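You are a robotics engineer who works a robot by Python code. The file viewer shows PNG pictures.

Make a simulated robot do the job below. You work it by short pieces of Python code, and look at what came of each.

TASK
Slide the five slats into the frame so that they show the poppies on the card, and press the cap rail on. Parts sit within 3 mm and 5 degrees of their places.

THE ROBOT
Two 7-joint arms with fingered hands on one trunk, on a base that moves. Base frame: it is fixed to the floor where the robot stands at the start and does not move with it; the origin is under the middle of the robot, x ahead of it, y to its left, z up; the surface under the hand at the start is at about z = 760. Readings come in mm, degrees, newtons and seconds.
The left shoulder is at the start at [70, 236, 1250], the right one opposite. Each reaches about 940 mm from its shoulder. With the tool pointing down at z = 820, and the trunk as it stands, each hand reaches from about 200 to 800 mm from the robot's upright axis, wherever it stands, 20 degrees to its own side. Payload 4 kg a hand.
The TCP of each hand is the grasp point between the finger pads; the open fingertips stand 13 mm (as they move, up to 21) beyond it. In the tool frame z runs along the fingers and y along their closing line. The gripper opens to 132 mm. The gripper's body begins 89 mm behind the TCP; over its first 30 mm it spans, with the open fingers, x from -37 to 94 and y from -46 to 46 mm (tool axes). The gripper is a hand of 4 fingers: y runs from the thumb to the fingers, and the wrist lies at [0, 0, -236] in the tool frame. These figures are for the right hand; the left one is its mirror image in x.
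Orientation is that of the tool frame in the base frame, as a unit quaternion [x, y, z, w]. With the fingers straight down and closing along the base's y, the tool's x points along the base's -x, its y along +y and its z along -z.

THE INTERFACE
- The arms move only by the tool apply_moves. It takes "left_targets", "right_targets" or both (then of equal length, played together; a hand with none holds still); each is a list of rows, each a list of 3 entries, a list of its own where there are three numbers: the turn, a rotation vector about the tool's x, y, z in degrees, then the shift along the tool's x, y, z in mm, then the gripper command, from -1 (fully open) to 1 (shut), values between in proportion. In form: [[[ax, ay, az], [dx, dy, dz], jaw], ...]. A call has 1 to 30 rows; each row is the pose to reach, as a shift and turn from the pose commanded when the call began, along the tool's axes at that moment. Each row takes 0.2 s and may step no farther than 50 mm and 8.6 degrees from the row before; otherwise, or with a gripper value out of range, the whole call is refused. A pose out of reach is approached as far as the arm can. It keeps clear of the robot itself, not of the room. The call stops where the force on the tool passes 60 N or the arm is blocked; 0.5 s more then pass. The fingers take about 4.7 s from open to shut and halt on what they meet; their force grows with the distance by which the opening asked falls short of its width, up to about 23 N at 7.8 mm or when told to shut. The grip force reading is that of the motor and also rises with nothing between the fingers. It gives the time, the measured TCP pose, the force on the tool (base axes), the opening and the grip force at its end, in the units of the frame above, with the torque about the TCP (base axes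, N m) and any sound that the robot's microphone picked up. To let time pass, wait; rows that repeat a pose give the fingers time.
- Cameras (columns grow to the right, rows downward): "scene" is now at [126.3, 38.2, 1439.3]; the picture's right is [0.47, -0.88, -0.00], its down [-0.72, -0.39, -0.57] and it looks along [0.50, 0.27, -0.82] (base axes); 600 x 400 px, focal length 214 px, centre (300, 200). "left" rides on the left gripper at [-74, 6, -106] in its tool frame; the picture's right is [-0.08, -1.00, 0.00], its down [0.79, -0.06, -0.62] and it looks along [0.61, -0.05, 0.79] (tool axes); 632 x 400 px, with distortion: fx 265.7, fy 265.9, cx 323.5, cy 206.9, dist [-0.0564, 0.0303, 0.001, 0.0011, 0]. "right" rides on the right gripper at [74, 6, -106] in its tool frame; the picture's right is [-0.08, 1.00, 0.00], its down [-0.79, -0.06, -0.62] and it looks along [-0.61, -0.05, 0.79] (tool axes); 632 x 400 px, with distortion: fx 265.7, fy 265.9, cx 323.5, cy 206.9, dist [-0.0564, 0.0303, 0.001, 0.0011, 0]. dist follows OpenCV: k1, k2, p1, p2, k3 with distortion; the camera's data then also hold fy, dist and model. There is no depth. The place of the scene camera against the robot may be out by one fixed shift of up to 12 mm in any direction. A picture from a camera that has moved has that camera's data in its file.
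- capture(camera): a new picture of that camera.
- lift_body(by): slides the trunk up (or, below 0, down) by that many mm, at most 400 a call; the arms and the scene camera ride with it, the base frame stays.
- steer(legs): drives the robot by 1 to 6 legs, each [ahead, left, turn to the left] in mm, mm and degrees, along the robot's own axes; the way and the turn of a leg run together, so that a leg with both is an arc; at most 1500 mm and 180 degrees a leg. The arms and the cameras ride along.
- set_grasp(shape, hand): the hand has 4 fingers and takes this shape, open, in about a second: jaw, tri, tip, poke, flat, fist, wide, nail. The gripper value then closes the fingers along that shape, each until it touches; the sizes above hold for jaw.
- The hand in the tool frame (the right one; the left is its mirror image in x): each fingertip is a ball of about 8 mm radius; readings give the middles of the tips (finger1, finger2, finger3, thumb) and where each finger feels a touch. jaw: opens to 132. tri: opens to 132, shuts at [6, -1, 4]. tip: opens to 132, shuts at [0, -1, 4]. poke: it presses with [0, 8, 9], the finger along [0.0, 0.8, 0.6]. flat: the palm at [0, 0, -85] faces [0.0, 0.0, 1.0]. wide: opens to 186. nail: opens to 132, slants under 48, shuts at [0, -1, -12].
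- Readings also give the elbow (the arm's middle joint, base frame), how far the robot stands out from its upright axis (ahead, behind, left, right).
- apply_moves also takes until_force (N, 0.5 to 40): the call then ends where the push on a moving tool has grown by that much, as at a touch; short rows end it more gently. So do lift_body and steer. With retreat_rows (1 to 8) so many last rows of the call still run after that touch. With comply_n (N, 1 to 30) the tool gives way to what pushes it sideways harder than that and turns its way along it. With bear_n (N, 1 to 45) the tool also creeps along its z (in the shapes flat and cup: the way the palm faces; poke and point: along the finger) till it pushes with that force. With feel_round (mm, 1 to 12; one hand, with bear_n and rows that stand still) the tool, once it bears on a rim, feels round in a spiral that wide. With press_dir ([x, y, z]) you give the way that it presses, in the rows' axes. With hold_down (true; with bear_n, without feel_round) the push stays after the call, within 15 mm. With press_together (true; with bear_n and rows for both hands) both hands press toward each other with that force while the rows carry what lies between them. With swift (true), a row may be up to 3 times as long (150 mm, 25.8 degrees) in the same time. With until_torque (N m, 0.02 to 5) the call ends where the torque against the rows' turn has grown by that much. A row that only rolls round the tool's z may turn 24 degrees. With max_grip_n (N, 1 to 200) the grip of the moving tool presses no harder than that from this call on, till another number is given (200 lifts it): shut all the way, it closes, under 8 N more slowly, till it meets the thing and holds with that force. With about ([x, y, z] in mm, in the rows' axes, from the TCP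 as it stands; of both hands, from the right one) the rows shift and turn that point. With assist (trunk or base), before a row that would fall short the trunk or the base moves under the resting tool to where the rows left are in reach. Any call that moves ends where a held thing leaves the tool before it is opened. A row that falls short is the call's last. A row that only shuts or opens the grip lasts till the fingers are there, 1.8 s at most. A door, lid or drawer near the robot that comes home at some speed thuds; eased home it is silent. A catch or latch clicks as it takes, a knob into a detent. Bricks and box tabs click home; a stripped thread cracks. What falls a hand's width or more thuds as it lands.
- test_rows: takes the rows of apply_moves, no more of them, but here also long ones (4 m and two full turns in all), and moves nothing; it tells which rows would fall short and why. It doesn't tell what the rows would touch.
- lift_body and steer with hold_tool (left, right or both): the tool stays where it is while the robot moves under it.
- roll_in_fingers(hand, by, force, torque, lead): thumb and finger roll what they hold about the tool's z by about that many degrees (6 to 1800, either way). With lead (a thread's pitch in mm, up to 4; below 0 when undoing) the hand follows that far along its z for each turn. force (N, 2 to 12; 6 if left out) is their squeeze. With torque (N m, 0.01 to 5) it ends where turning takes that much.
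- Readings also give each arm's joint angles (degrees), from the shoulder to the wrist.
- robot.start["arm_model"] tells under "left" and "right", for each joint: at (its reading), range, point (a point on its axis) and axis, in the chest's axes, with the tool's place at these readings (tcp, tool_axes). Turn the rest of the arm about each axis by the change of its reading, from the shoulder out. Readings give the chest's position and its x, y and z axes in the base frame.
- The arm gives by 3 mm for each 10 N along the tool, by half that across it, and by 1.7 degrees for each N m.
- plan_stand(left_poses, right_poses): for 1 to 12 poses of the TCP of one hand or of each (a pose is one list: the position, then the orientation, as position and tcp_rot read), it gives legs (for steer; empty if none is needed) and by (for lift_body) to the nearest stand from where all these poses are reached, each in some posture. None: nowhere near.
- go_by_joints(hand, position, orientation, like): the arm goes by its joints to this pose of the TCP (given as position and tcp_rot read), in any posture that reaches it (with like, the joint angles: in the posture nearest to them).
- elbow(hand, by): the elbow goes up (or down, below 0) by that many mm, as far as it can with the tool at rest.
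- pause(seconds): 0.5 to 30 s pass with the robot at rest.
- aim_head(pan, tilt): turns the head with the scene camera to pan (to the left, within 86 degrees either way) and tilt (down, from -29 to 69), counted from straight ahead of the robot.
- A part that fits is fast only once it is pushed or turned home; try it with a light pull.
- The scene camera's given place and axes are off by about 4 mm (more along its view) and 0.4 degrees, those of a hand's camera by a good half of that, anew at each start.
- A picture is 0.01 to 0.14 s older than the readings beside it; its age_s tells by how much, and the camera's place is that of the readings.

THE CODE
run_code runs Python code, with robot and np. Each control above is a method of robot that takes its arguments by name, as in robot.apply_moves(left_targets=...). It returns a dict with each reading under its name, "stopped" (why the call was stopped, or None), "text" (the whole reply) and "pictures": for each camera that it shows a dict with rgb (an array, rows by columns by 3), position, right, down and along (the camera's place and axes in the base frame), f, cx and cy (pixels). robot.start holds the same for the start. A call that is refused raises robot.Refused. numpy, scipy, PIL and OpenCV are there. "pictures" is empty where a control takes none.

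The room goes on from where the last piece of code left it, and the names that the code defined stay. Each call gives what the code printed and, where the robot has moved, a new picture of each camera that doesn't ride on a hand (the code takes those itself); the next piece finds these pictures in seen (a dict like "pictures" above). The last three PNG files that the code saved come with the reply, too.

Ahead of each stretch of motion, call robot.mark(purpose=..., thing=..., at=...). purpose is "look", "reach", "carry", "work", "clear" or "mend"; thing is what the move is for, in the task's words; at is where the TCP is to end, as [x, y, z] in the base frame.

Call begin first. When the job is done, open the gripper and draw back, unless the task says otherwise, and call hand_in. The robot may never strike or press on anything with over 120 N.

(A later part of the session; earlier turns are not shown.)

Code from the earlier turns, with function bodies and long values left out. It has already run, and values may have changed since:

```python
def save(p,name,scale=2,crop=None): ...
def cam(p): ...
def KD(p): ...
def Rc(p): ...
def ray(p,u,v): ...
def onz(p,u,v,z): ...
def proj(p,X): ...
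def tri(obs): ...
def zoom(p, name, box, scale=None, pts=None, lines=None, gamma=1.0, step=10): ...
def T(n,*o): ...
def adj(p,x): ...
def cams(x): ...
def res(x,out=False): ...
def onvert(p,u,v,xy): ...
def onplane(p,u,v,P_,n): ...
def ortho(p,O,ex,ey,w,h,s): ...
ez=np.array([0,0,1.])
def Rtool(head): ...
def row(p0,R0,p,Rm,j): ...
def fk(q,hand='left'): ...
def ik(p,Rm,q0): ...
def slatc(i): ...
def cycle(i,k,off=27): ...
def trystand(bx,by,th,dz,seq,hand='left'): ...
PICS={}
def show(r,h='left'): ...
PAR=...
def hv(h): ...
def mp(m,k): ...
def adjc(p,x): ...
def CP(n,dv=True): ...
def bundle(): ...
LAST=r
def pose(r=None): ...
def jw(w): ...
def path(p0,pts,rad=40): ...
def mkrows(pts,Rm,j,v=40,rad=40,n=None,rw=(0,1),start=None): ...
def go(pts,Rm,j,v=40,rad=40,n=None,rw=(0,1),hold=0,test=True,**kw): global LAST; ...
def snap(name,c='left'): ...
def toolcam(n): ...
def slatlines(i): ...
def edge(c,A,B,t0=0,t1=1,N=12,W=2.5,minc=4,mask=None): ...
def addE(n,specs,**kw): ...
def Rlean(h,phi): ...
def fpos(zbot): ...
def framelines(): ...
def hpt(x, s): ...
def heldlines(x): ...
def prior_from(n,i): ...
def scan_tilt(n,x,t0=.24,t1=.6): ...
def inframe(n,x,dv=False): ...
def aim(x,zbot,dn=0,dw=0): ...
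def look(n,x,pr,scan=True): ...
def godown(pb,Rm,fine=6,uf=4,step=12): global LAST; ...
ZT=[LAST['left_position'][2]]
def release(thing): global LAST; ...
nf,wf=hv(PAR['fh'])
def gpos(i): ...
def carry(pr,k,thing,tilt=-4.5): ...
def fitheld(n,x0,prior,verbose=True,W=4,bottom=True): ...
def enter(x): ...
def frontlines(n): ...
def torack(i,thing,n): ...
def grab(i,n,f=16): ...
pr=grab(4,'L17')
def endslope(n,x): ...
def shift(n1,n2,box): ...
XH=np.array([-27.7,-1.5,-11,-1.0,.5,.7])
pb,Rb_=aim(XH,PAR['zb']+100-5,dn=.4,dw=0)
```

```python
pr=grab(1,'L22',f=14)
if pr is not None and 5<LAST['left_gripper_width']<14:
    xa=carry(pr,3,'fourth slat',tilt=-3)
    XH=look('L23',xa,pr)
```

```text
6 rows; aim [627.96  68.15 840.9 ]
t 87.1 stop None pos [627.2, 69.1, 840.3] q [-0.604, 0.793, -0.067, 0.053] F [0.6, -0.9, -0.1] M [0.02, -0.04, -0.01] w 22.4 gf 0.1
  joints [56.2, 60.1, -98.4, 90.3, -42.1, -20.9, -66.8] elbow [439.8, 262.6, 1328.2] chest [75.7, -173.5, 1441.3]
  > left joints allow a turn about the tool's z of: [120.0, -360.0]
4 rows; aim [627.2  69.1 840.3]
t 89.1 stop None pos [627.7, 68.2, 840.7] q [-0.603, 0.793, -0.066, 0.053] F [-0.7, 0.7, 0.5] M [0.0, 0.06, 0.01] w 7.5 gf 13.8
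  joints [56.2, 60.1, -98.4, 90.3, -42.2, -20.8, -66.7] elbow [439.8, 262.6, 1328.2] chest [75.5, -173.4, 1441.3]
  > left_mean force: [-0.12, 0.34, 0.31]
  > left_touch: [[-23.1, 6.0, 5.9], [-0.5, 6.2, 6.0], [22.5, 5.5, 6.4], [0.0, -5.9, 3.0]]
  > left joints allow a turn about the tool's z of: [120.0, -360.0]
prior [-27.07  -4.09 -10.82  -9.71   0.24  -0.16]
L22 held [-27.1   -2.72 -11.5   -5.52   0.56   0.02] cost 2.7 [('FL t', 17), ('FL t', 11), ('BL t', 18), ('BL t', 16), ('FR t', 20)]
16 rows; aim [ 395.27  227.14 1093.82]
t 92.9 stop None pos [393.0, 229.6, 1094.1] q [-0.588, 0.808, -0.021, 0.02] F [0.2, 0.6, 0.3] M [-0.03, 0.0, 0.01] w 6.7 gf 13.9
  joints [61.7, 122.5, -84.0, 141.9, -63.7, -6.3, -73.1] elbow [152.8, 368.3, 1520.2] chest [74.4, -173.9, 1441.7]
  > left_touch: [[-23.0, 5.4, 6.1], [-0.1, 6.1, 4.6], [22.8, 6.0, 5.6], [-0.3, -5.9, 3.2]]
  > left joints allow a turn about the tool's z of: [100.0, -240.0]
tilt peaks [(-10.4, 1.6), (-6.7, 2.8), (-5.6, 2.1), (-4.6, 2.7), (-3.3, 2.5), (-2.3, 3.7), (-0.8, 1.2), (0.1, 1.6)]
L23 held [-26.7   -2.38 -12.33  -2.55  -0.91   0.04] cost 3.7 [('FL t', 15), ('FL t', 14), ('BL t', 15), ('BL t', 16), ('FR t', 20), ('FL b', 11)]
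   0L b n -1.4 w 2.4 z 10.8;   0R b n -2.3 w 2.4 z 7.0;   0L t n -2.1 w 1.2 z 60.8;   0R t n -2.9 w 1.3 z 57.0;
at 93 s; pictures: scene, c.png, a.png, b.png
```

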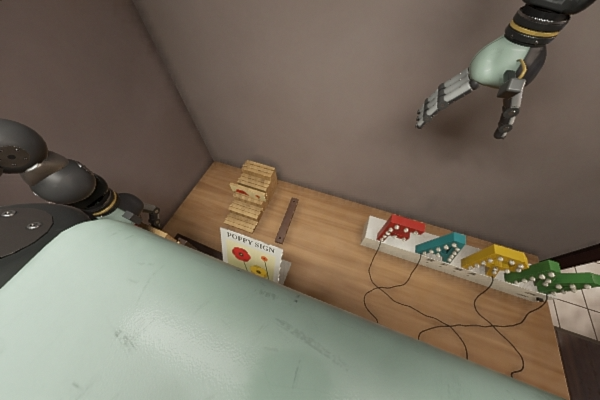

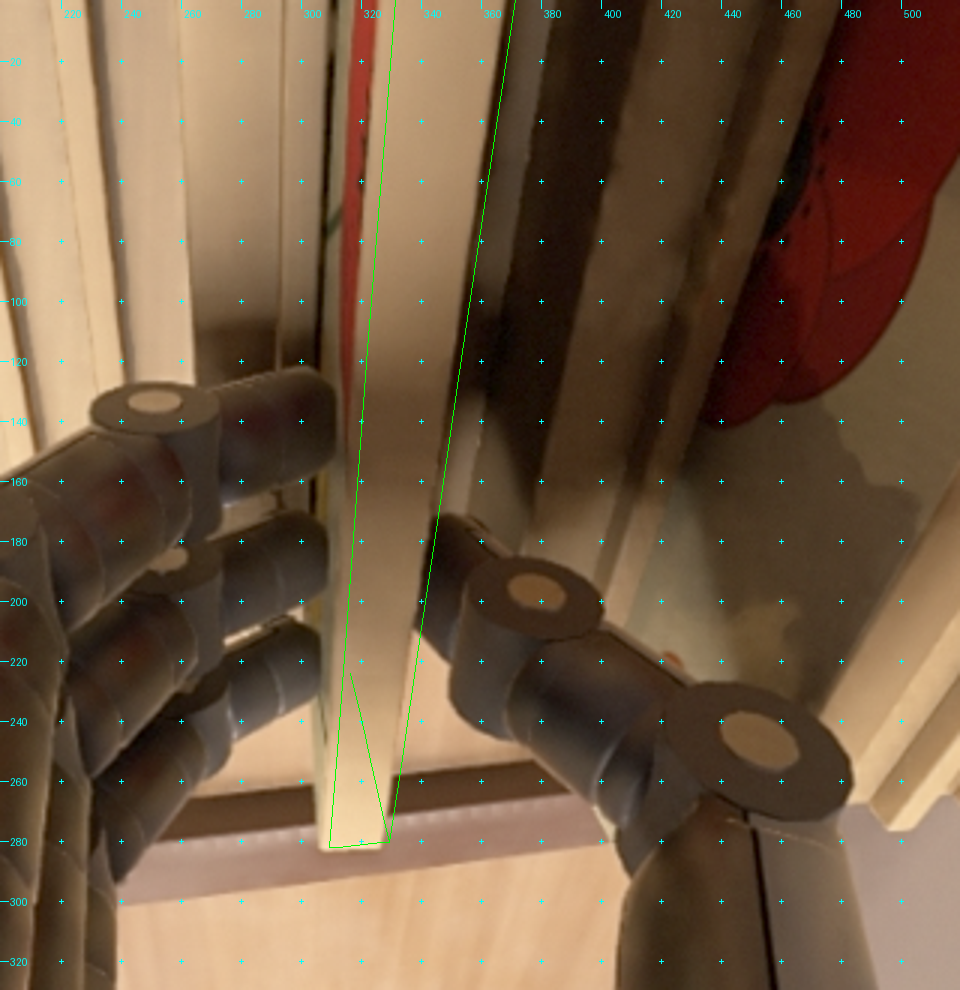

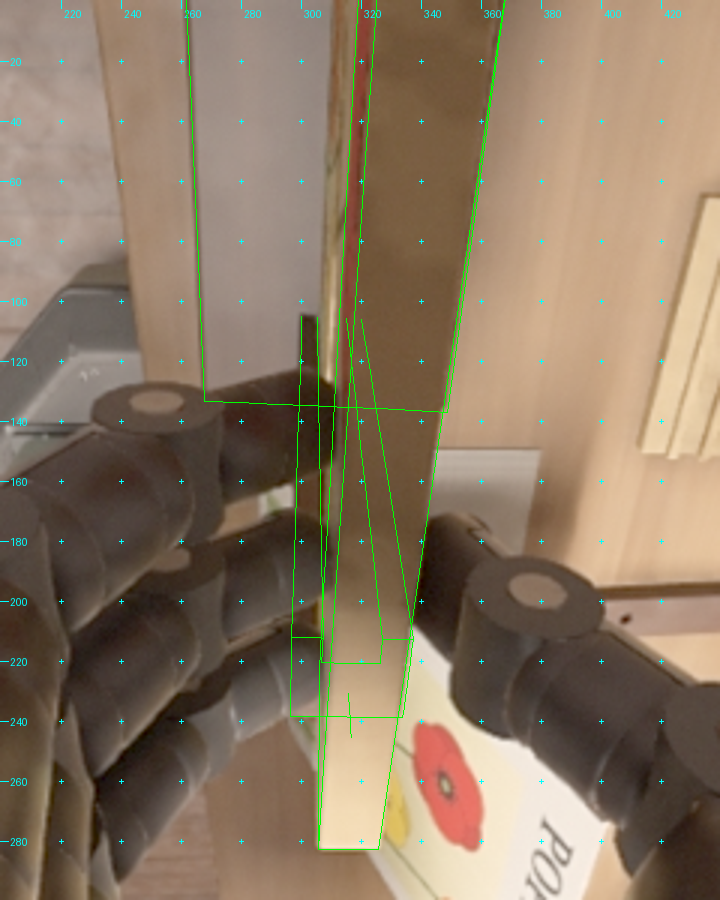

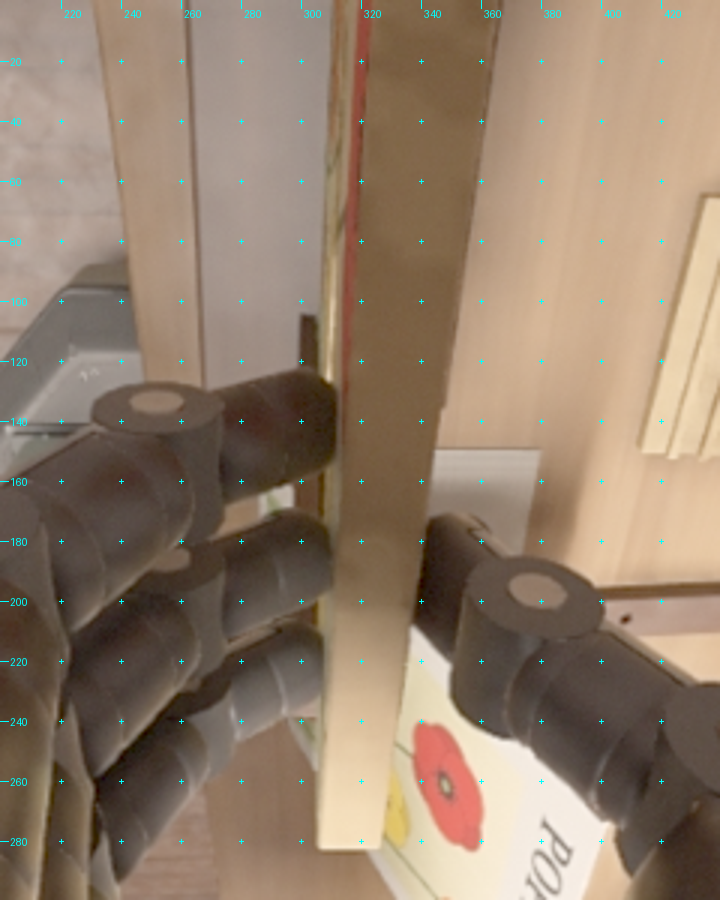

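```python
acc=np.mean([robot.capture(camera='left')['pictures']['left']['rgb'].astype(float) for k in range(4)],0)
PICS['L23']['rgb']=acc.round().astype(np.uint8)
zoom(toolcam('L23'),'a.png',(290,0,375,135),scale=8,gamma=.6)
for t in (-2.3,-3.3,-4.6,-5.6,-6.7):
    x=np.array([-27.07,-2.3,-11.3,t,.24,0]);print(t,proj(toolcam('L23'),[hpt(x,'FL b')*(1-s)+hpt(x,'FR b')*s for s in(.3,.6)]).ravel())
```

```text
-2.3 [317.3   34.09 311.25 136.22]
-3.3 [315.39  33.94 309.7  136.21]
-4.6 [312.9   33.76 307.68 136.21]
-5.6 [310.99  33.62 306.13 136.23]
-6.7 [308.88  33.47 304.43 136.26]
at 93 s; pictures: a.png
```

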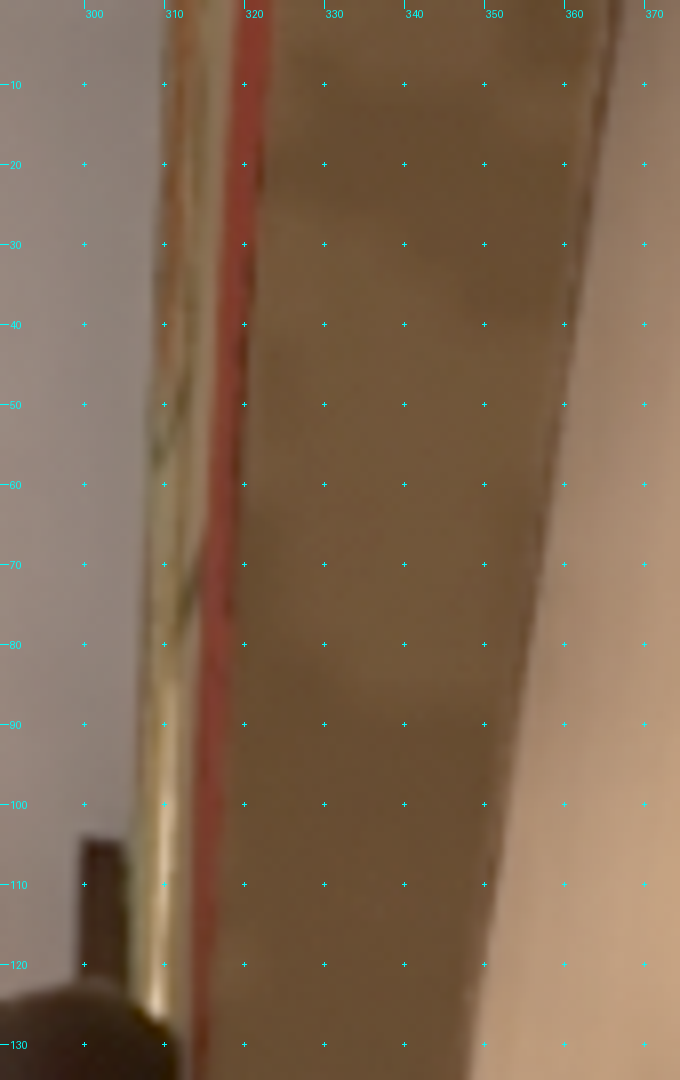

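```python
XH=np.array([-27.0,-1.75,-11.4,-3.8,.3,-.2])
tc=toolcam('L23');print([proj(tc,[hpt(XH,a)*(1-s)+hpt(XH,b)*s for s in(.23,.5,1)]).ravel() for a,b in[('FL t','FR t'),('BL t','BR t'),('FL b','FR b')]])
inframe('L23',XH)
enter(XH)
XH2=look('L24',XH,pr,scan=False);inframe('L24',XH)
```

```text
[array([321.94,   2.57, 312.97, 149.05, 305.2 , 283.54]), array([362.46,   6.54, 343.24, 150.29, 325.38, 283.35]), array([314.46,   2.86, 309.42, 106.92, 304.05, 224.36])]
   0L b n -3.4 w 1.7 z 8.1;   0R b n -3.6 w 1.7 z 7.7;   0L t n -2.9 w 1.5 z 58.1;   0R t n -3.2 w 1.5 z 57.7;
10 rows; aim [ 395.86  227.04 1072.22]
t 95.0 stop stopped in row 8 (left hand): the force on the tool changed by as much as was asked; the commanded pose now lies on the row's line, as far along as the tool got pos [397.7, 226.8, 1081.2] q [-0.588, 0.808, -0.028, 0.02] F [-1.8, 1.0, -1.1] M [-0.01, 0.04, -0.03] w 6.6 gf 14.1
  joints [61.1, 121.1, -86.3, 140.8, -61.3, -8.0, -73.9] elbow [163.8, 370.1, 1515.3] chest [74.2, -173.6, 1441.6]
  > left_touch: [[-23.3, 6.6, 5.6], [0.3, 6.1, 6.3], [22.9, 4.9, 6.4], [-0.8, -6.9, 3.0]]
  > left joints allow a turn about the tool's z of: [100.0, -240.0]
  > stopped in row 8 (left hand): the force on the tool changed by as much as was asked; the commanded pose now lies on the row's line, as far along as the tool got
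L24 held [-27.67  -1.6  -10.43  -2.47   2.75  -0.56] cost 2.1 [('FL t', 16), ('FL t', 10), ('BL t', 18), ('BL t', 7), ('FR t', 20)]
   0L b n 3.2 w -1.5 z -10.1;   0R b n 3.5 w -1.3 z -2.1;   0L t n 1.9 w 1.0 z 39.8;   0R t n 2.2 w 1.2 z 47.9;
   0L b n 2.4 w 0.1 z -5.7;   0R b n 2.1 w 0.1 z -4.7;   0L t n 2.3 w 0.4 z 44.3;   0R t n 2.0 w 0.4 z 45.3;
at 95 s; pictures: scene, a.png, b.png
```

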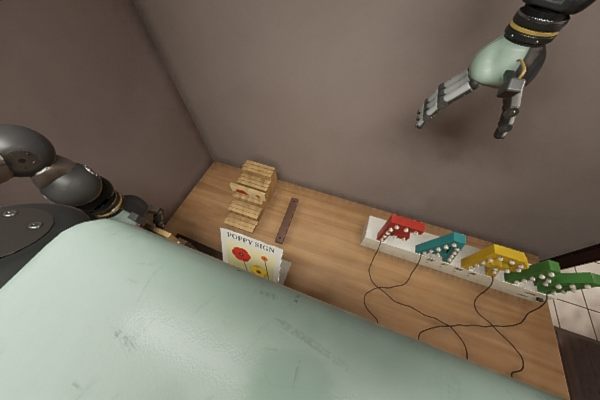

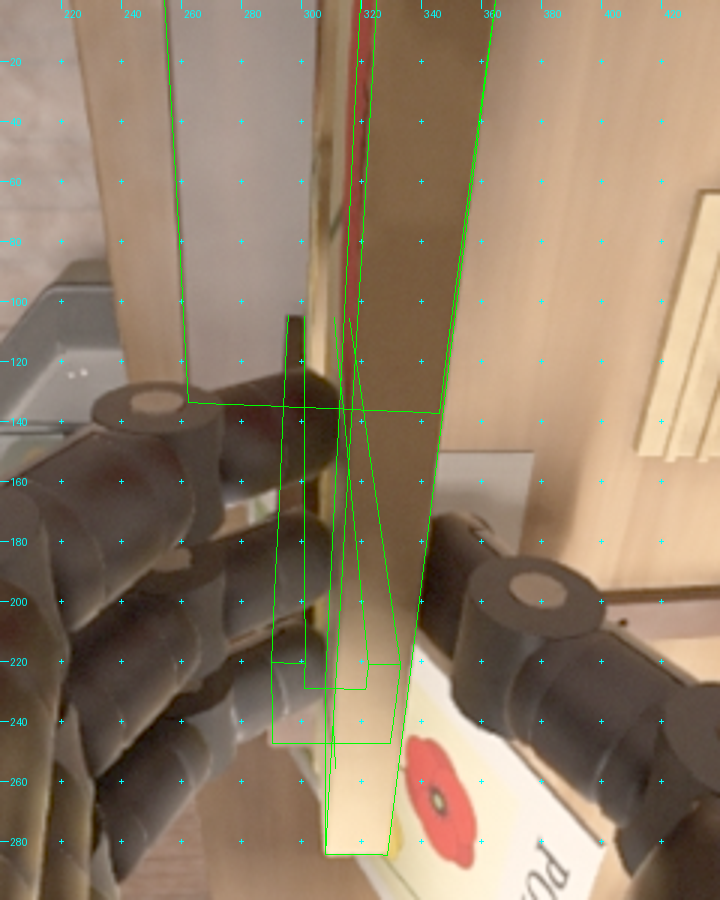

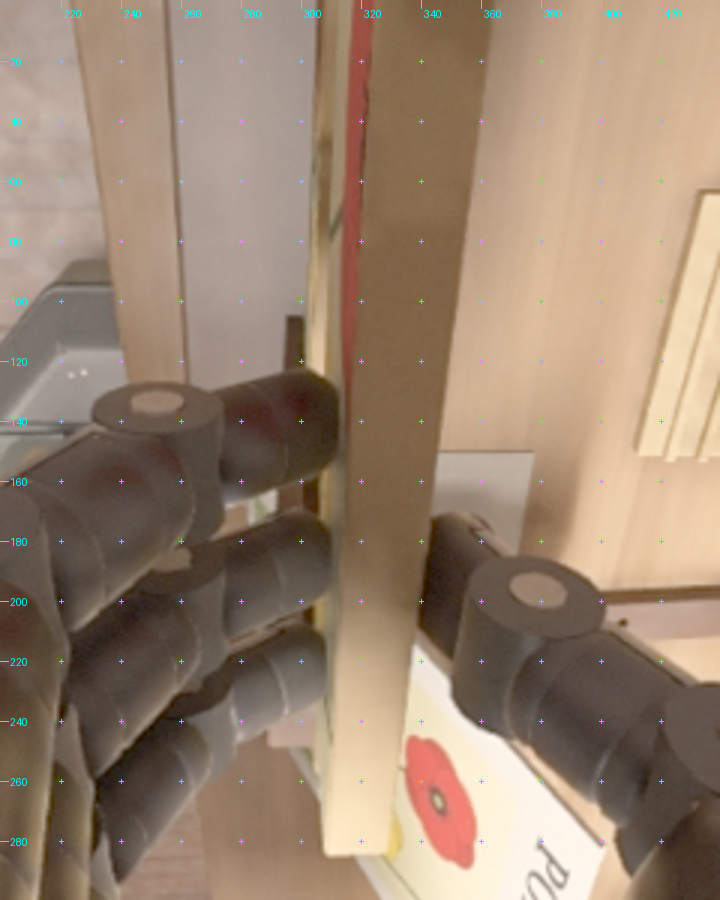

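```python
PICS['L24']['rgb']=np.mean([robot.capture(camera='left')['pictures']['left']['rgb'].astype(float) for k in range(4)],0).round().astype(np.uint8)
x=XH2.copy();scan_tilt('L24',x);x[3]=-6;x[4]=1.7
x=fitheld('L24',x,pr,W=2);inframe('L24',x)
p=PICS['L24'];hl=[(p['tcp']+p['Rt']@a,p['tcp']+p['Rt']@b) for a,b in heldlines(x)]
zoom(CP('L24'),'a.png',(280,190,350,295),scale=9,gamma=.7);zoom(CP('L24'),'b.png',(270,0,380,295),scale=4,gamma=.6,lines=hl+framelines())
```

```text
tilt peaks [(-10.0, 1.4), (-9.4, 1.3), (-8.2, 0.6), (-6.1, 1.2), (-3.8, 3.0), (-1.0, 1.3), (-0.1, 2.0)]
L24 held [-27.57  -1.6  -10.88  -6.06   2.38  -0.53] cost 2.9 [('FL t', 14), ('FL t', 10), ('BL t', 18), ('BL t', 7), ('FR t', 20), ('FL b', 14)]
   0L b n -0.1 w -1.2 z -9.1;   0R b n 0.4 w -1.1 z -2.1;   0L t n 1.8 w 0.9 z 40.8;   0R t n 2.3 w 1.0 z 47.8;
at 95 s; pictures: a.png, b.png
```

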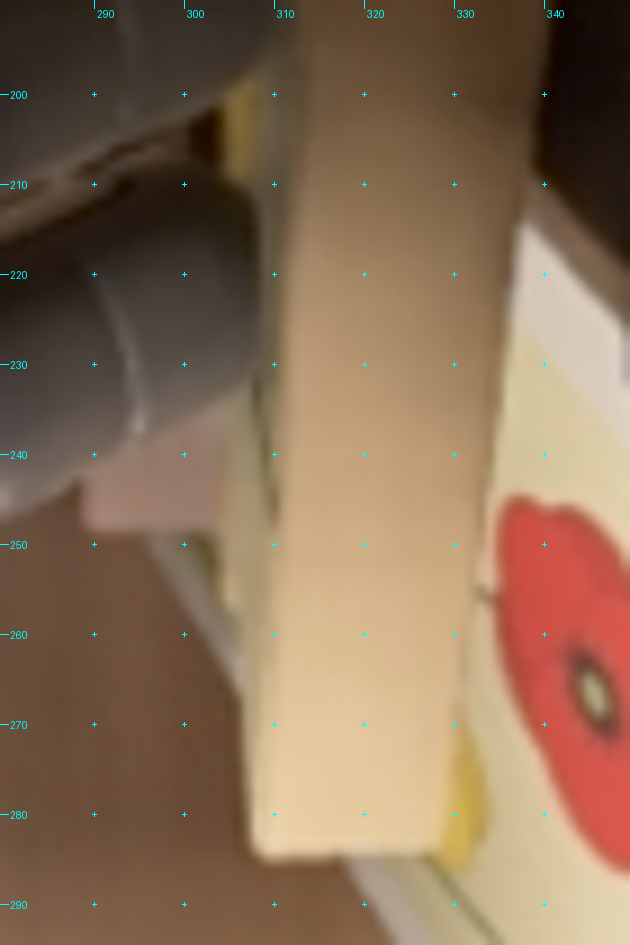

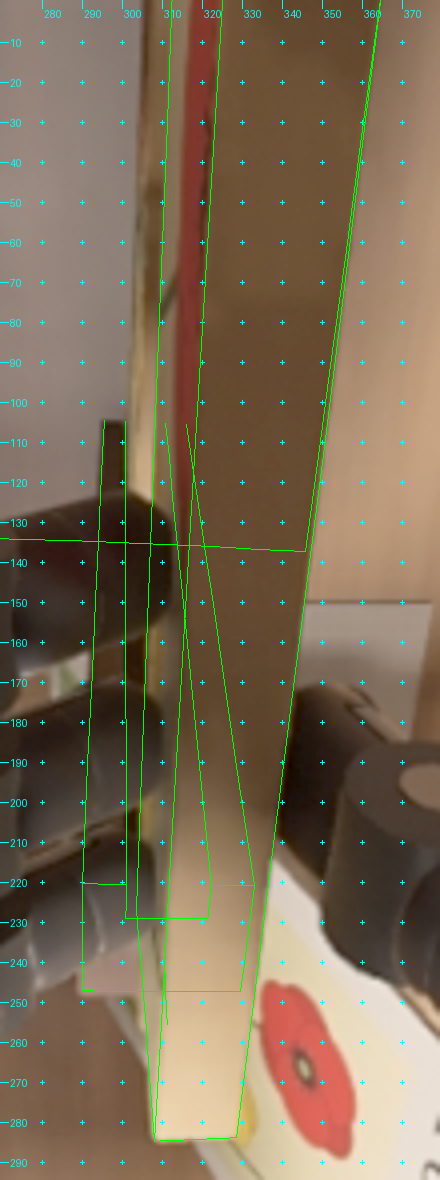

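```python
XH=np.array([-27.3,-1.7,-11.1,-4.6,1.5,-.4])
pa,Ra_=aim(XH,PAR['zt']-7,dn=.4);pb,_=aim(XH,PAR['zb']+150-5,dn=.4)
p0,R0=pose()
zs=[0,3,7,14,24,36,48,60,72,84,91,93,95,97,99]
rows=[row(p0,R0,pa-z*ez,Ra_,1) for z in zs];print(pa,pb)
LAST=robot.apply_moves(left_targets=rows,until_force=4);show(LAST)
snap('L25');zoom(CP('L25'),'a.png',(170,0,470,400),scale=2,lines=frontlines('L25'),gamma=.5,step=20);inframe('L25',XH)
```

```text
[ 396.05  226.93 1078.94] [396.05 226.93 980.13]
t 96.0 stop stopped in row 2 (left hand): the force on the tool changed by as much as was asked; the commanded pose now lies on the row's line, as far along as the tool got pos [396.3, 227.6, 1081.0] q [-0.588, 0.808, -0.023, 0.028] F [-1.4, 2.1, -0.2] M [0.01, 0.07, 0.01] w 6.8 gf 14.0
  joints [60.9, 121.1, -86.5, 141.6, -61.0, -9.6, -73.4] elbow [160.5, 370.7, 1514.9] chest [74.3, -173.6, 1441.6]
  > left_touch: [[-22.5, 6.1, 6.2], [-0.1, 5.1, 5.1], [23.0, 4.9, 6.1], [0.7, -7.0, 3.1]]
  > left joints allow a turn about the tool's z of: [100.0, -240.0]
  > stopped in row 2 (left hand): the force on the tool changed by as much as was asked; the commanded pose now lies on the row's line, as far along as the tool got
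   0L b n -0.1 w 0.4 z -5.8;   0R b n 0.1 w 0.4 z -4.5;   0L t n 0.4 w 0.8 z 44.2;   0R t n 0.6 w 0.8 z 45.5;
at 96 s; pictures: scene, a.png
```

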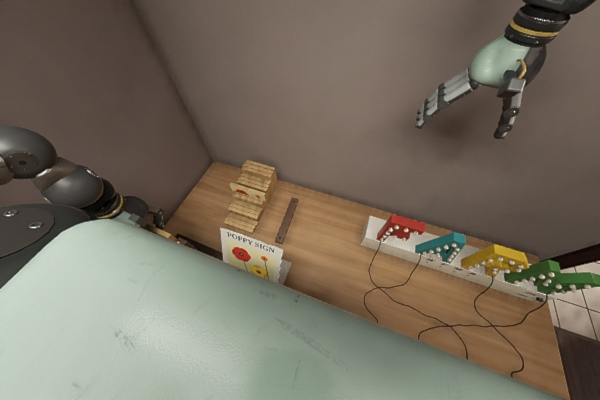

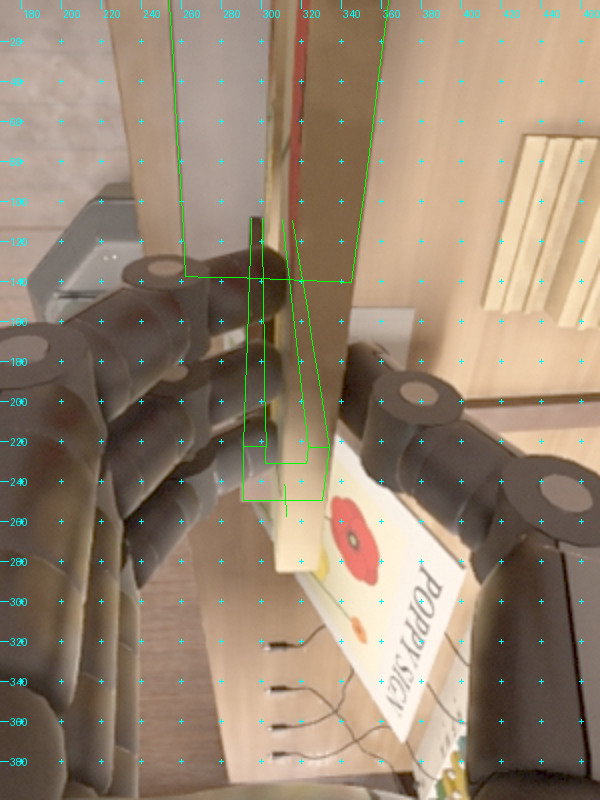

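```python
LAST=robot.pause(seconds=1);show(LAST)
snap('L26');PICS['L26']['rgb']=np.mean([robot.capture(camera='left')['pictures']['left']['rgb'].astype(float) for k in range(4)],0).round().astype(np.uint8)
x=XH.copy();scan_tilt('L26',x);x[3]=-6;x[4]=2.5
x=fitheld('L26',x,pr,W=2.5);inframe('L26',x)
p=PICS['L26'];hl=[(p['tcp']+p['Rt']@a,p['tcp']+p['Rt']@b) for a,b in heldlines(x)]
zoom(CP('L26'),'a.png',(280,190,350,295),scale=9,gamma=.7);zoom(CP('L26'),'b.png',(270,0,380,295),scale=4,gamma=.6,lines=hl+framelines())
zoom(CP('L1'),'c.png',(215,190,255,230),scale=20,gamma=.5,lines=framelines())
```

```text
t 97.0 stop None pos [395.9, 227.3, 1081.3] q [-0.588, 0.808, -0.023, 0.034] F [0.2, 2.5, 0.9] M [-0.02, 0.03, 0.01] w 6.8 gf 14.2
  joints [60.8, 121.1, -86.5, 142.2, -61.1, -10.6, -72.9] elbow [160.5, 370.7, 1514.9] chest [74.3, -172.6, 1441.2]
  > left_mean force: [-0.54, 2.54, 0.92]
  > left_touch: [[-23.0, 5.3, 5.7], [0.9, 4.5, 4.8], [22.7, 4.9, 5.7], [0.2, -6.9, 3.2]]
tilt peaks [(-12.6, 0.9), (-8.7, 2.5), (-7.7, 1.5), (-6.4, 1.2), (-3.5, 0.5), (-1.5, 3.8), (0.8, 1.3), (1.6, 2.0)]
L26 held [-27.1   -2.14 -14.19  -6.58   0.46  -1.46] cost 13.3 [('FL t', 16), ('FL t', 15), ('BL t', 6), ('BL t', 9), ('FR t', 20), ('FL b', 8)]
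   0L b n -3.3 w 0.9 z 0.1;   0R b n 0.2 w 1.0 z -3.0;   0L t n -1.4 w -0.0 z 50.1;   0R t n 2.1 w 0.0 z 46.9;
at 97 s; pictures: scene, a.png, b.png, c.png
```

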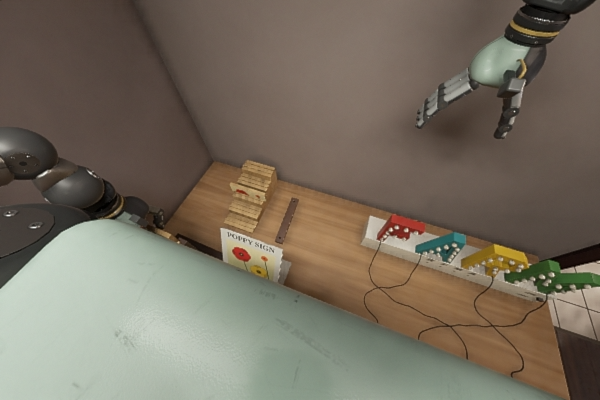

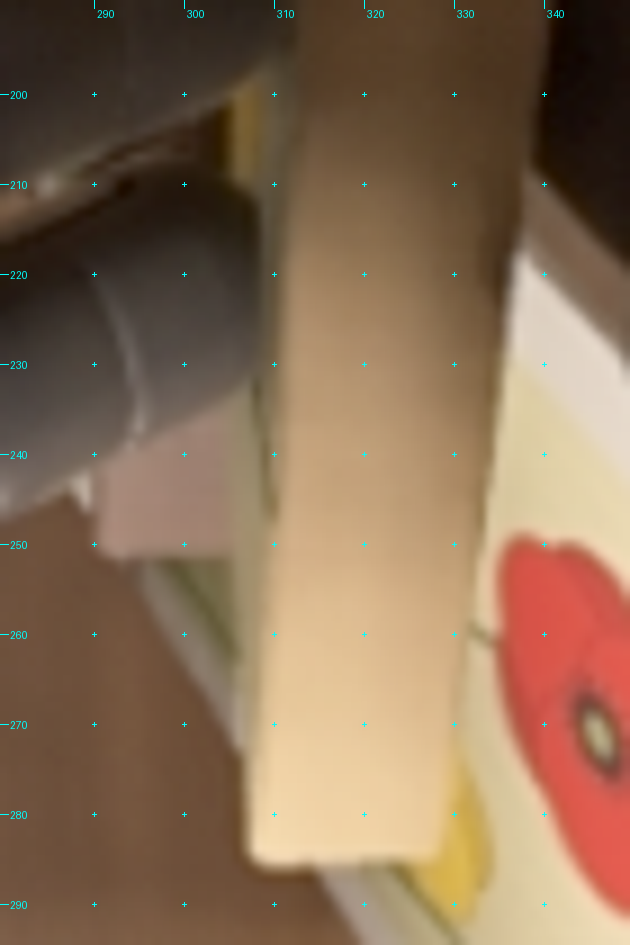

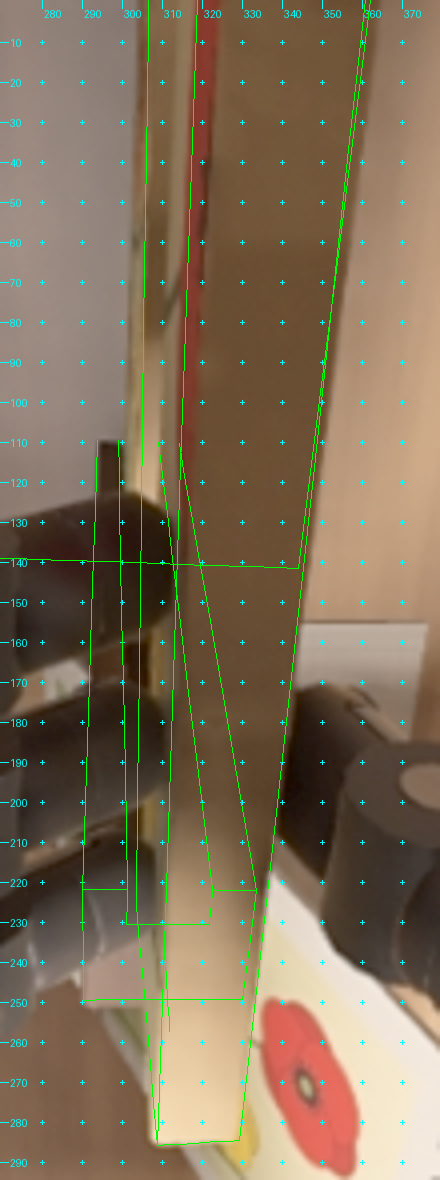

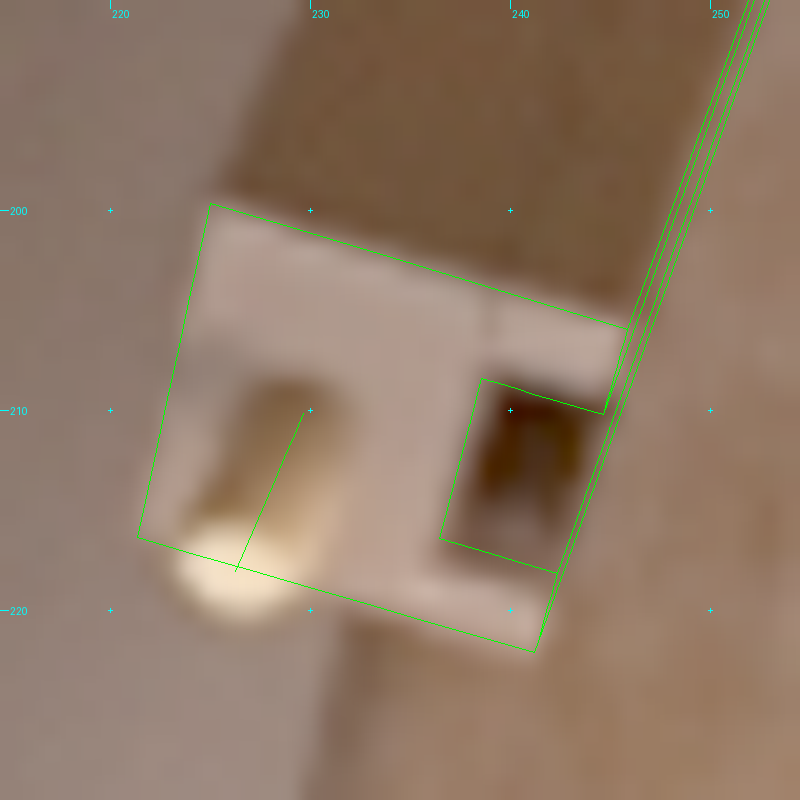

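```python
XH=np.array([-26.6,-1.7,-10.8,-4.8,2.2,-.45]);inframe('L26',XH)
pa,Ra_=aim(XH,PAR['zt']-3,dn=-.1,dw=.3)
p0,R0=pose();print((pa-p0)@nf,(pa-p0)@wf,(pa-p0)[2])
rows=[row(p0,R0,pa-z*ez,Ra_,1) for z in [0,2,5,9,14,20]]
LAST=robot.apply_moves(left_targets=rows,until_force=5);show(LAST)
snap('L27');zoom(CP('L27'),'a.png',(170,0,470,400),scale=2,lines=frontlines('L27'),gamma=.5,step=20);inframe('L27',XH)
```

```text
0L b n -0.4 w -0.9 z -5.8;   0R b n 0.0 w -0.9 z -4.0;   0L t n -0.0 w -0.4 z 44.2;   0R t n 0.3 w -0.4 z 46.0;
-0.23355609638133434 0.8247324935407221 1.6300071088396635
t 98.6 stop None pos [396.6, 227.4, 1062.1] q [-0.588, 0.808, -0.021, 0.04] F [-0.8, 1.6, 0.2] M [-0.02, 0.02, 0.01] w 6.8 gf 14.0
  joints [59.9, 119.6, -90.5, 141.1, -57.3, -14.6, -74.4] elbow [167.3, 372.8, 1511.5] chest [74.4, -173.0, 1441.2]
  > left_touch: [[-23.7, 4.7, 5.9], [-0.6, 5.4, 5.2], [23.3, 5.3, 5.9], [-0.1, -6.9, 3.0]]
  > left joints allow a turn about the tool's z of: [90.0, -240.0]
   0L b n 0.4 w -0.2 z -23.7;   0R b n 0.8 w -0.2 z -23.9;   0L t n 0.5 w -0.2 z 26.3;   0R t n 1.0 w -0.2 z 26.1;
at 99 s; pictures: scene, a.png
```

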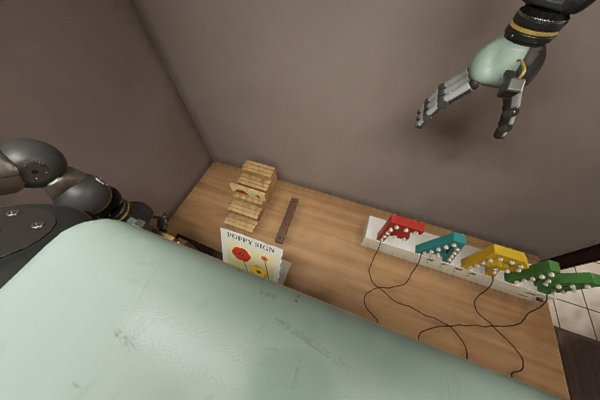

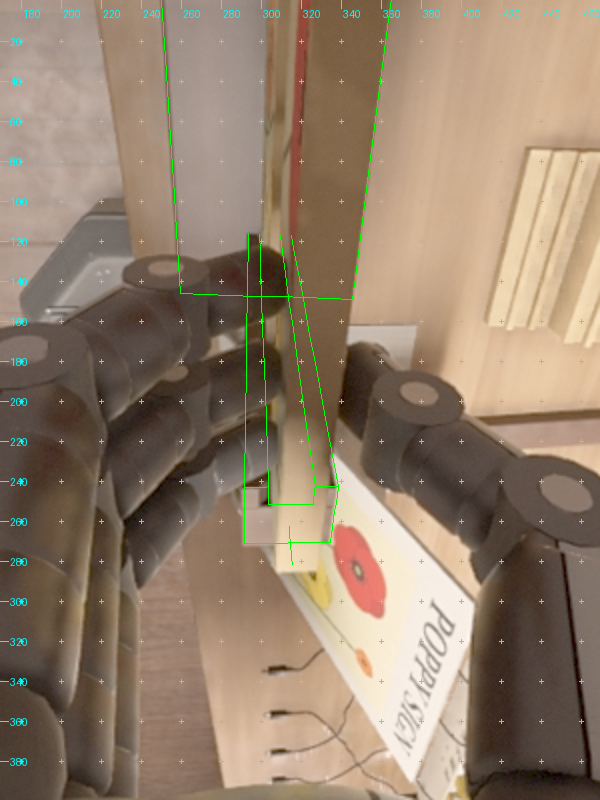

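```python
pa,Ra_=aim(XH,PAR['zt']-29,dn=-.3,dw=.8);pb,_=aim(XH,PAR['zb']+150-6,dn=-.3,dw=.8)
p0,R0=pose();D=pa[2]-pb[2]
rows=[row(p0,R0,pa-z*ez,Ra_,1) for z in list(np.linspace(0,D-9,7))+[D-7,D-5,D-3,D-1.5,D]]
LAST=robot.apply_moves(left_targets=rows,until_force=5);show(LAST)
snap('L28');zoom(CP('L28'),'a.png',(170,0,470,400),scale=2,lines=frontlines('L28'),gamma=.5,step=20);inframe('L28',XH)
```

```text
t 103.0 stop stopped in row 11 (left hand): the force on the tool changed by as much as was asked; the commanded pose now lies on the row's line, as far along as the tool got pos [395.9, 229.3, 984.1] q [-0.588, 0.808, -0.021, 0.04] F [0.2, -1.1, 0.6] M [-0.02, 0.01, 0.04] w 6.8 gf 14.0
  joints [57.6, 110.6, -104.6, 132.7, -42.5, -22.8, -81.0] elbow [211.8, 378.6, 1486.2] chest [75.5, -173.8, 1441.1]
  > left_touch: [[-22.8, 4.4, 5.1], [0.0, 4.7, 5.6], [23.2, 5.0, 6.1], [-0.3, -7.4, 3.3]]
  > left joints allow a turn about the tool's z of: [90.0, -250.0]
  > stopped in row 11 (left hand): the force on the tool changed by as much as was asked; the commanded pose now lies on the row's line, as far along as the tool got
   0L b n -0.9 w 1.4 z -101.7;   0R b n -0.4 w 1.4 z -101.9;   0L t n -0.7 w 1.4 z -51.7;   0R t n -0.3 w 1.4 z -51.9;
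at 103 s; pictures: scene, a.png
```

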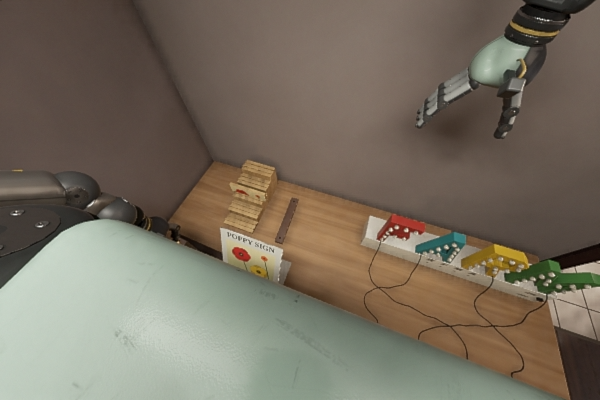

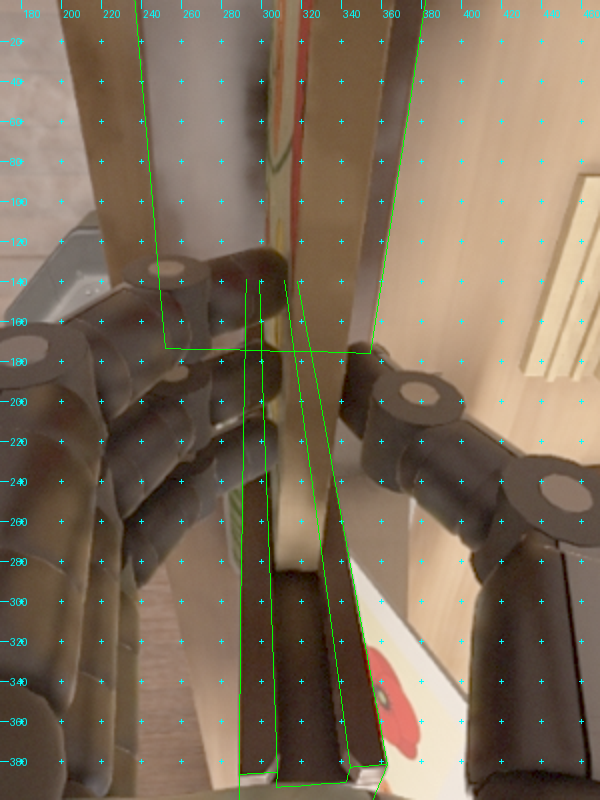

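```python
ZT.append(LAST['left_position'][2])
release('fourth slat')
torack(2,'top slat','L29')
c=CP('L29');e=edge(c,mp(PAR,'S2 FR t'),mp(PAR,'S2 BR t'),.2,.8,W=3);print('far end offset px',e[:,2].mean())
```

```text
t 104.3 stop None pos [393.9, 227.0, 983.9] q [-0.588, 0.808, -0.021, 0.04] F [0.0, 0.6, -0.2] M [0.0, -0.02, 0.02] w 22.1 gf 0.1
  joints [57.6, 110.7, -104.7, 132.8, -42.3, -22.9, -81.1] elbow [211.8, 378.6, 1486.2] chest [75.6, -173.7, 1441.1]
  > left_mean force: [-0.34, -0.01, 0.37]
  > left joints allow a turn about the tool's z of: [90.0, -250.0]
16 rows; aim [678.07  54.29 899.05]
t 107.9 stop None pos [678.7, 54.3, 900.3] q [-0.601, 0.794, -0.073, 0.053] F [0.0, 0.0, -0.4] M [0.0, 0.01, 0.01] w 22.2 gf 0.0
  joints [57.2, 59.3, -85.8, 88.3, -54.6, -19.5, -68.1] elbow [446.6, 257.7, 1333.0] chest [76.0, -173.3, 1440.9]
  > left joints allow a turn about the tool's z of: [110.0, -270.0]
far end offset px 0.3583333333333143
at 108 s; pictures: scene, a.png
```

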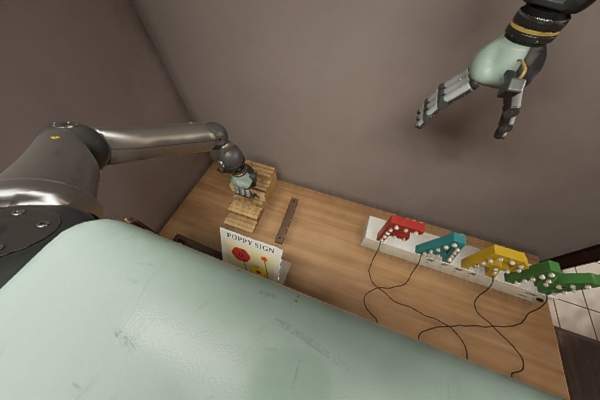

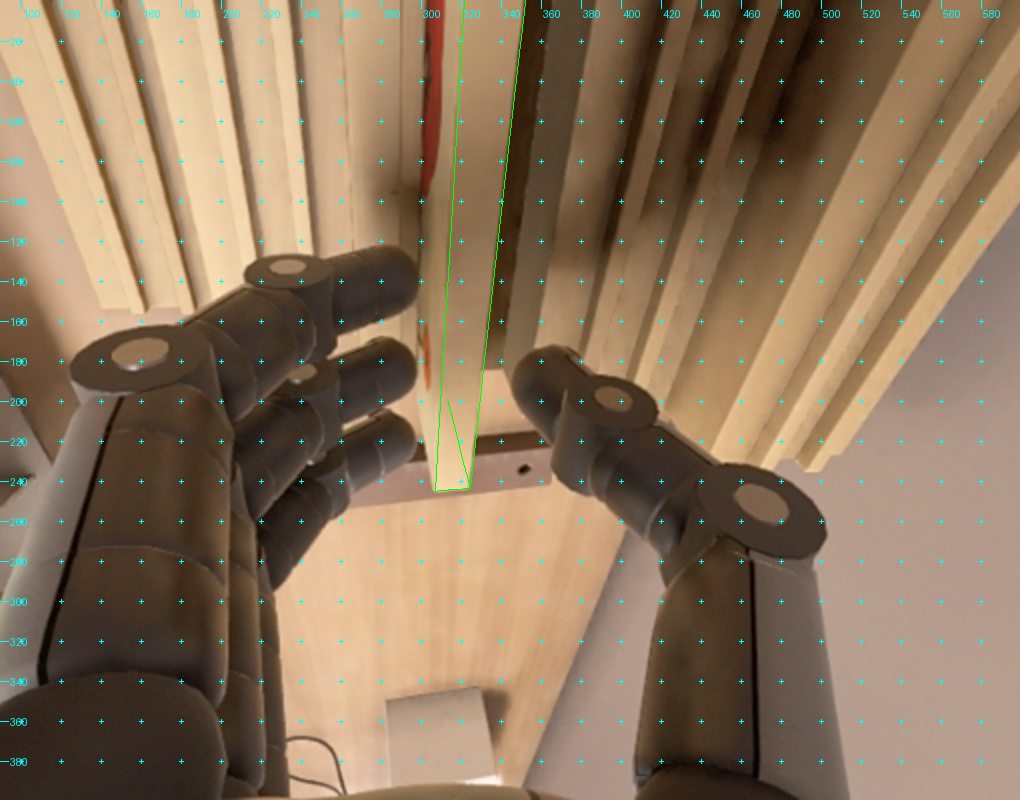

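```python
pr=grab(2,'L30',f=14)
if pr is not None and 5<LAST['left_gripper_width']<14:
    xa=carry(pr,4,'top slat',tilt=-3.8)
    XH=look('L31',xa,pr)
```

```text
6 rows; aim [680.97  53.5  871.05]
t 109.6 stop None pos [681.3, 54.6, 872.2] q [-0.604, 0.792, -0.069, 0.054] F [0.5, 0.2, -0.4] M [-0.02, 0.05, -0.03] w 22.2 gf 0.2
  joints [55.2, 56.3, -86.7, 83.3, -51.6, -19.3, -69.9] elbow [450.0, 242.5, 1319.2] chest [76.3, -173.6, 1440.9]
  > left joints allow a turn about the tool's z of: [110.0, -360.0]
4 rows; aim [681.3  54.6 872.2]
t 111.5 stop None pos [680.3, 53.2, 871.8] q [-0.604, 0.792, -0.068, 0.054] F [-2.2, 0.4, -0.5] M [0.02, 0.07, -0.01] w 8.4 gf 14.3
  joints [55.2, 56.3, -86.7, 83.3, -51.8, -19.3, -69.9] elbow [450.0, 245.0, 1319.0] chest [75.9, -173.4, 1440.9]
  > left_mean force: [-0.84, 0.0, 0.33]
  > left_touch: [[-22.5, 5.4, 5.7], [-0.1, 4.5, 5.7], [22.6, 5.2, 6.1], [0.3, -7.0, 1.9]]
  > left joints allow a turn about the tool's z of: [110.0, -360.0]
prior [-27.49  -4.35  -9.83  -9.96   0.21   0.11]
L30 held [-27.24  -6.05 -10.52  -8.09  -0.75   0.18] cost 2.1 [('FL t', 7), ('FL t', 11), ('BL t', 20), ('BL t', 20), ('FR t', 20)]
17 rows; aim [ 395.22  226.7  1094.8 ]
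t 115.5 stop None pos [395.6, 227.2, 1094.4] q [-0.589, 0.807, -0.027, 0.018] F [0.2, -0.4, -1.0] M [0.04, -0.03, 0.01] w 8.3 gf 14.1
  joints [59.0, 122.7, -82.3, 141.9, -61.7, -5.4, -72.8] elbow [156.3, 368.7, 1526.8] chest [75.6, -173.1, 1441.9]
  > left_touch: [[-22.3, 3.9, 6.4], [0.0, 3.8, 5.9], [22.9, 5.1, 5.8], [-0.2, -7.5, 2.5]]
  > left joints allow a turn about the tool's z of: [100.0, -240.0]
tilt peaks [(-12.6, 1.9), (-8.5, 2.6), (-7.7, 2.2), (-6.4, 2.4), (-2.2, 2.2), (-1.2, 0.8), (0.6, 4.3)]
L31 held [-28.61  -2.72  -8.14   0.19   5.02  -0.38] cost 4.7 [('FL t', 12), ('FL t', 5), ('BL t', 3), ('BL t', 5), ('FR t', 20), ('FL b', 12)]
   0L b n 4.7 w -3.1 z -2.4;   0R b n 4.4 w -2.4 z 12.5;   0L t n 1.3 w 1.4 z 47.3;   0R t n 1.0 w 2.1 z 62.2;
at 115 s; pictures: scene, c.png, a.png, b.png
```

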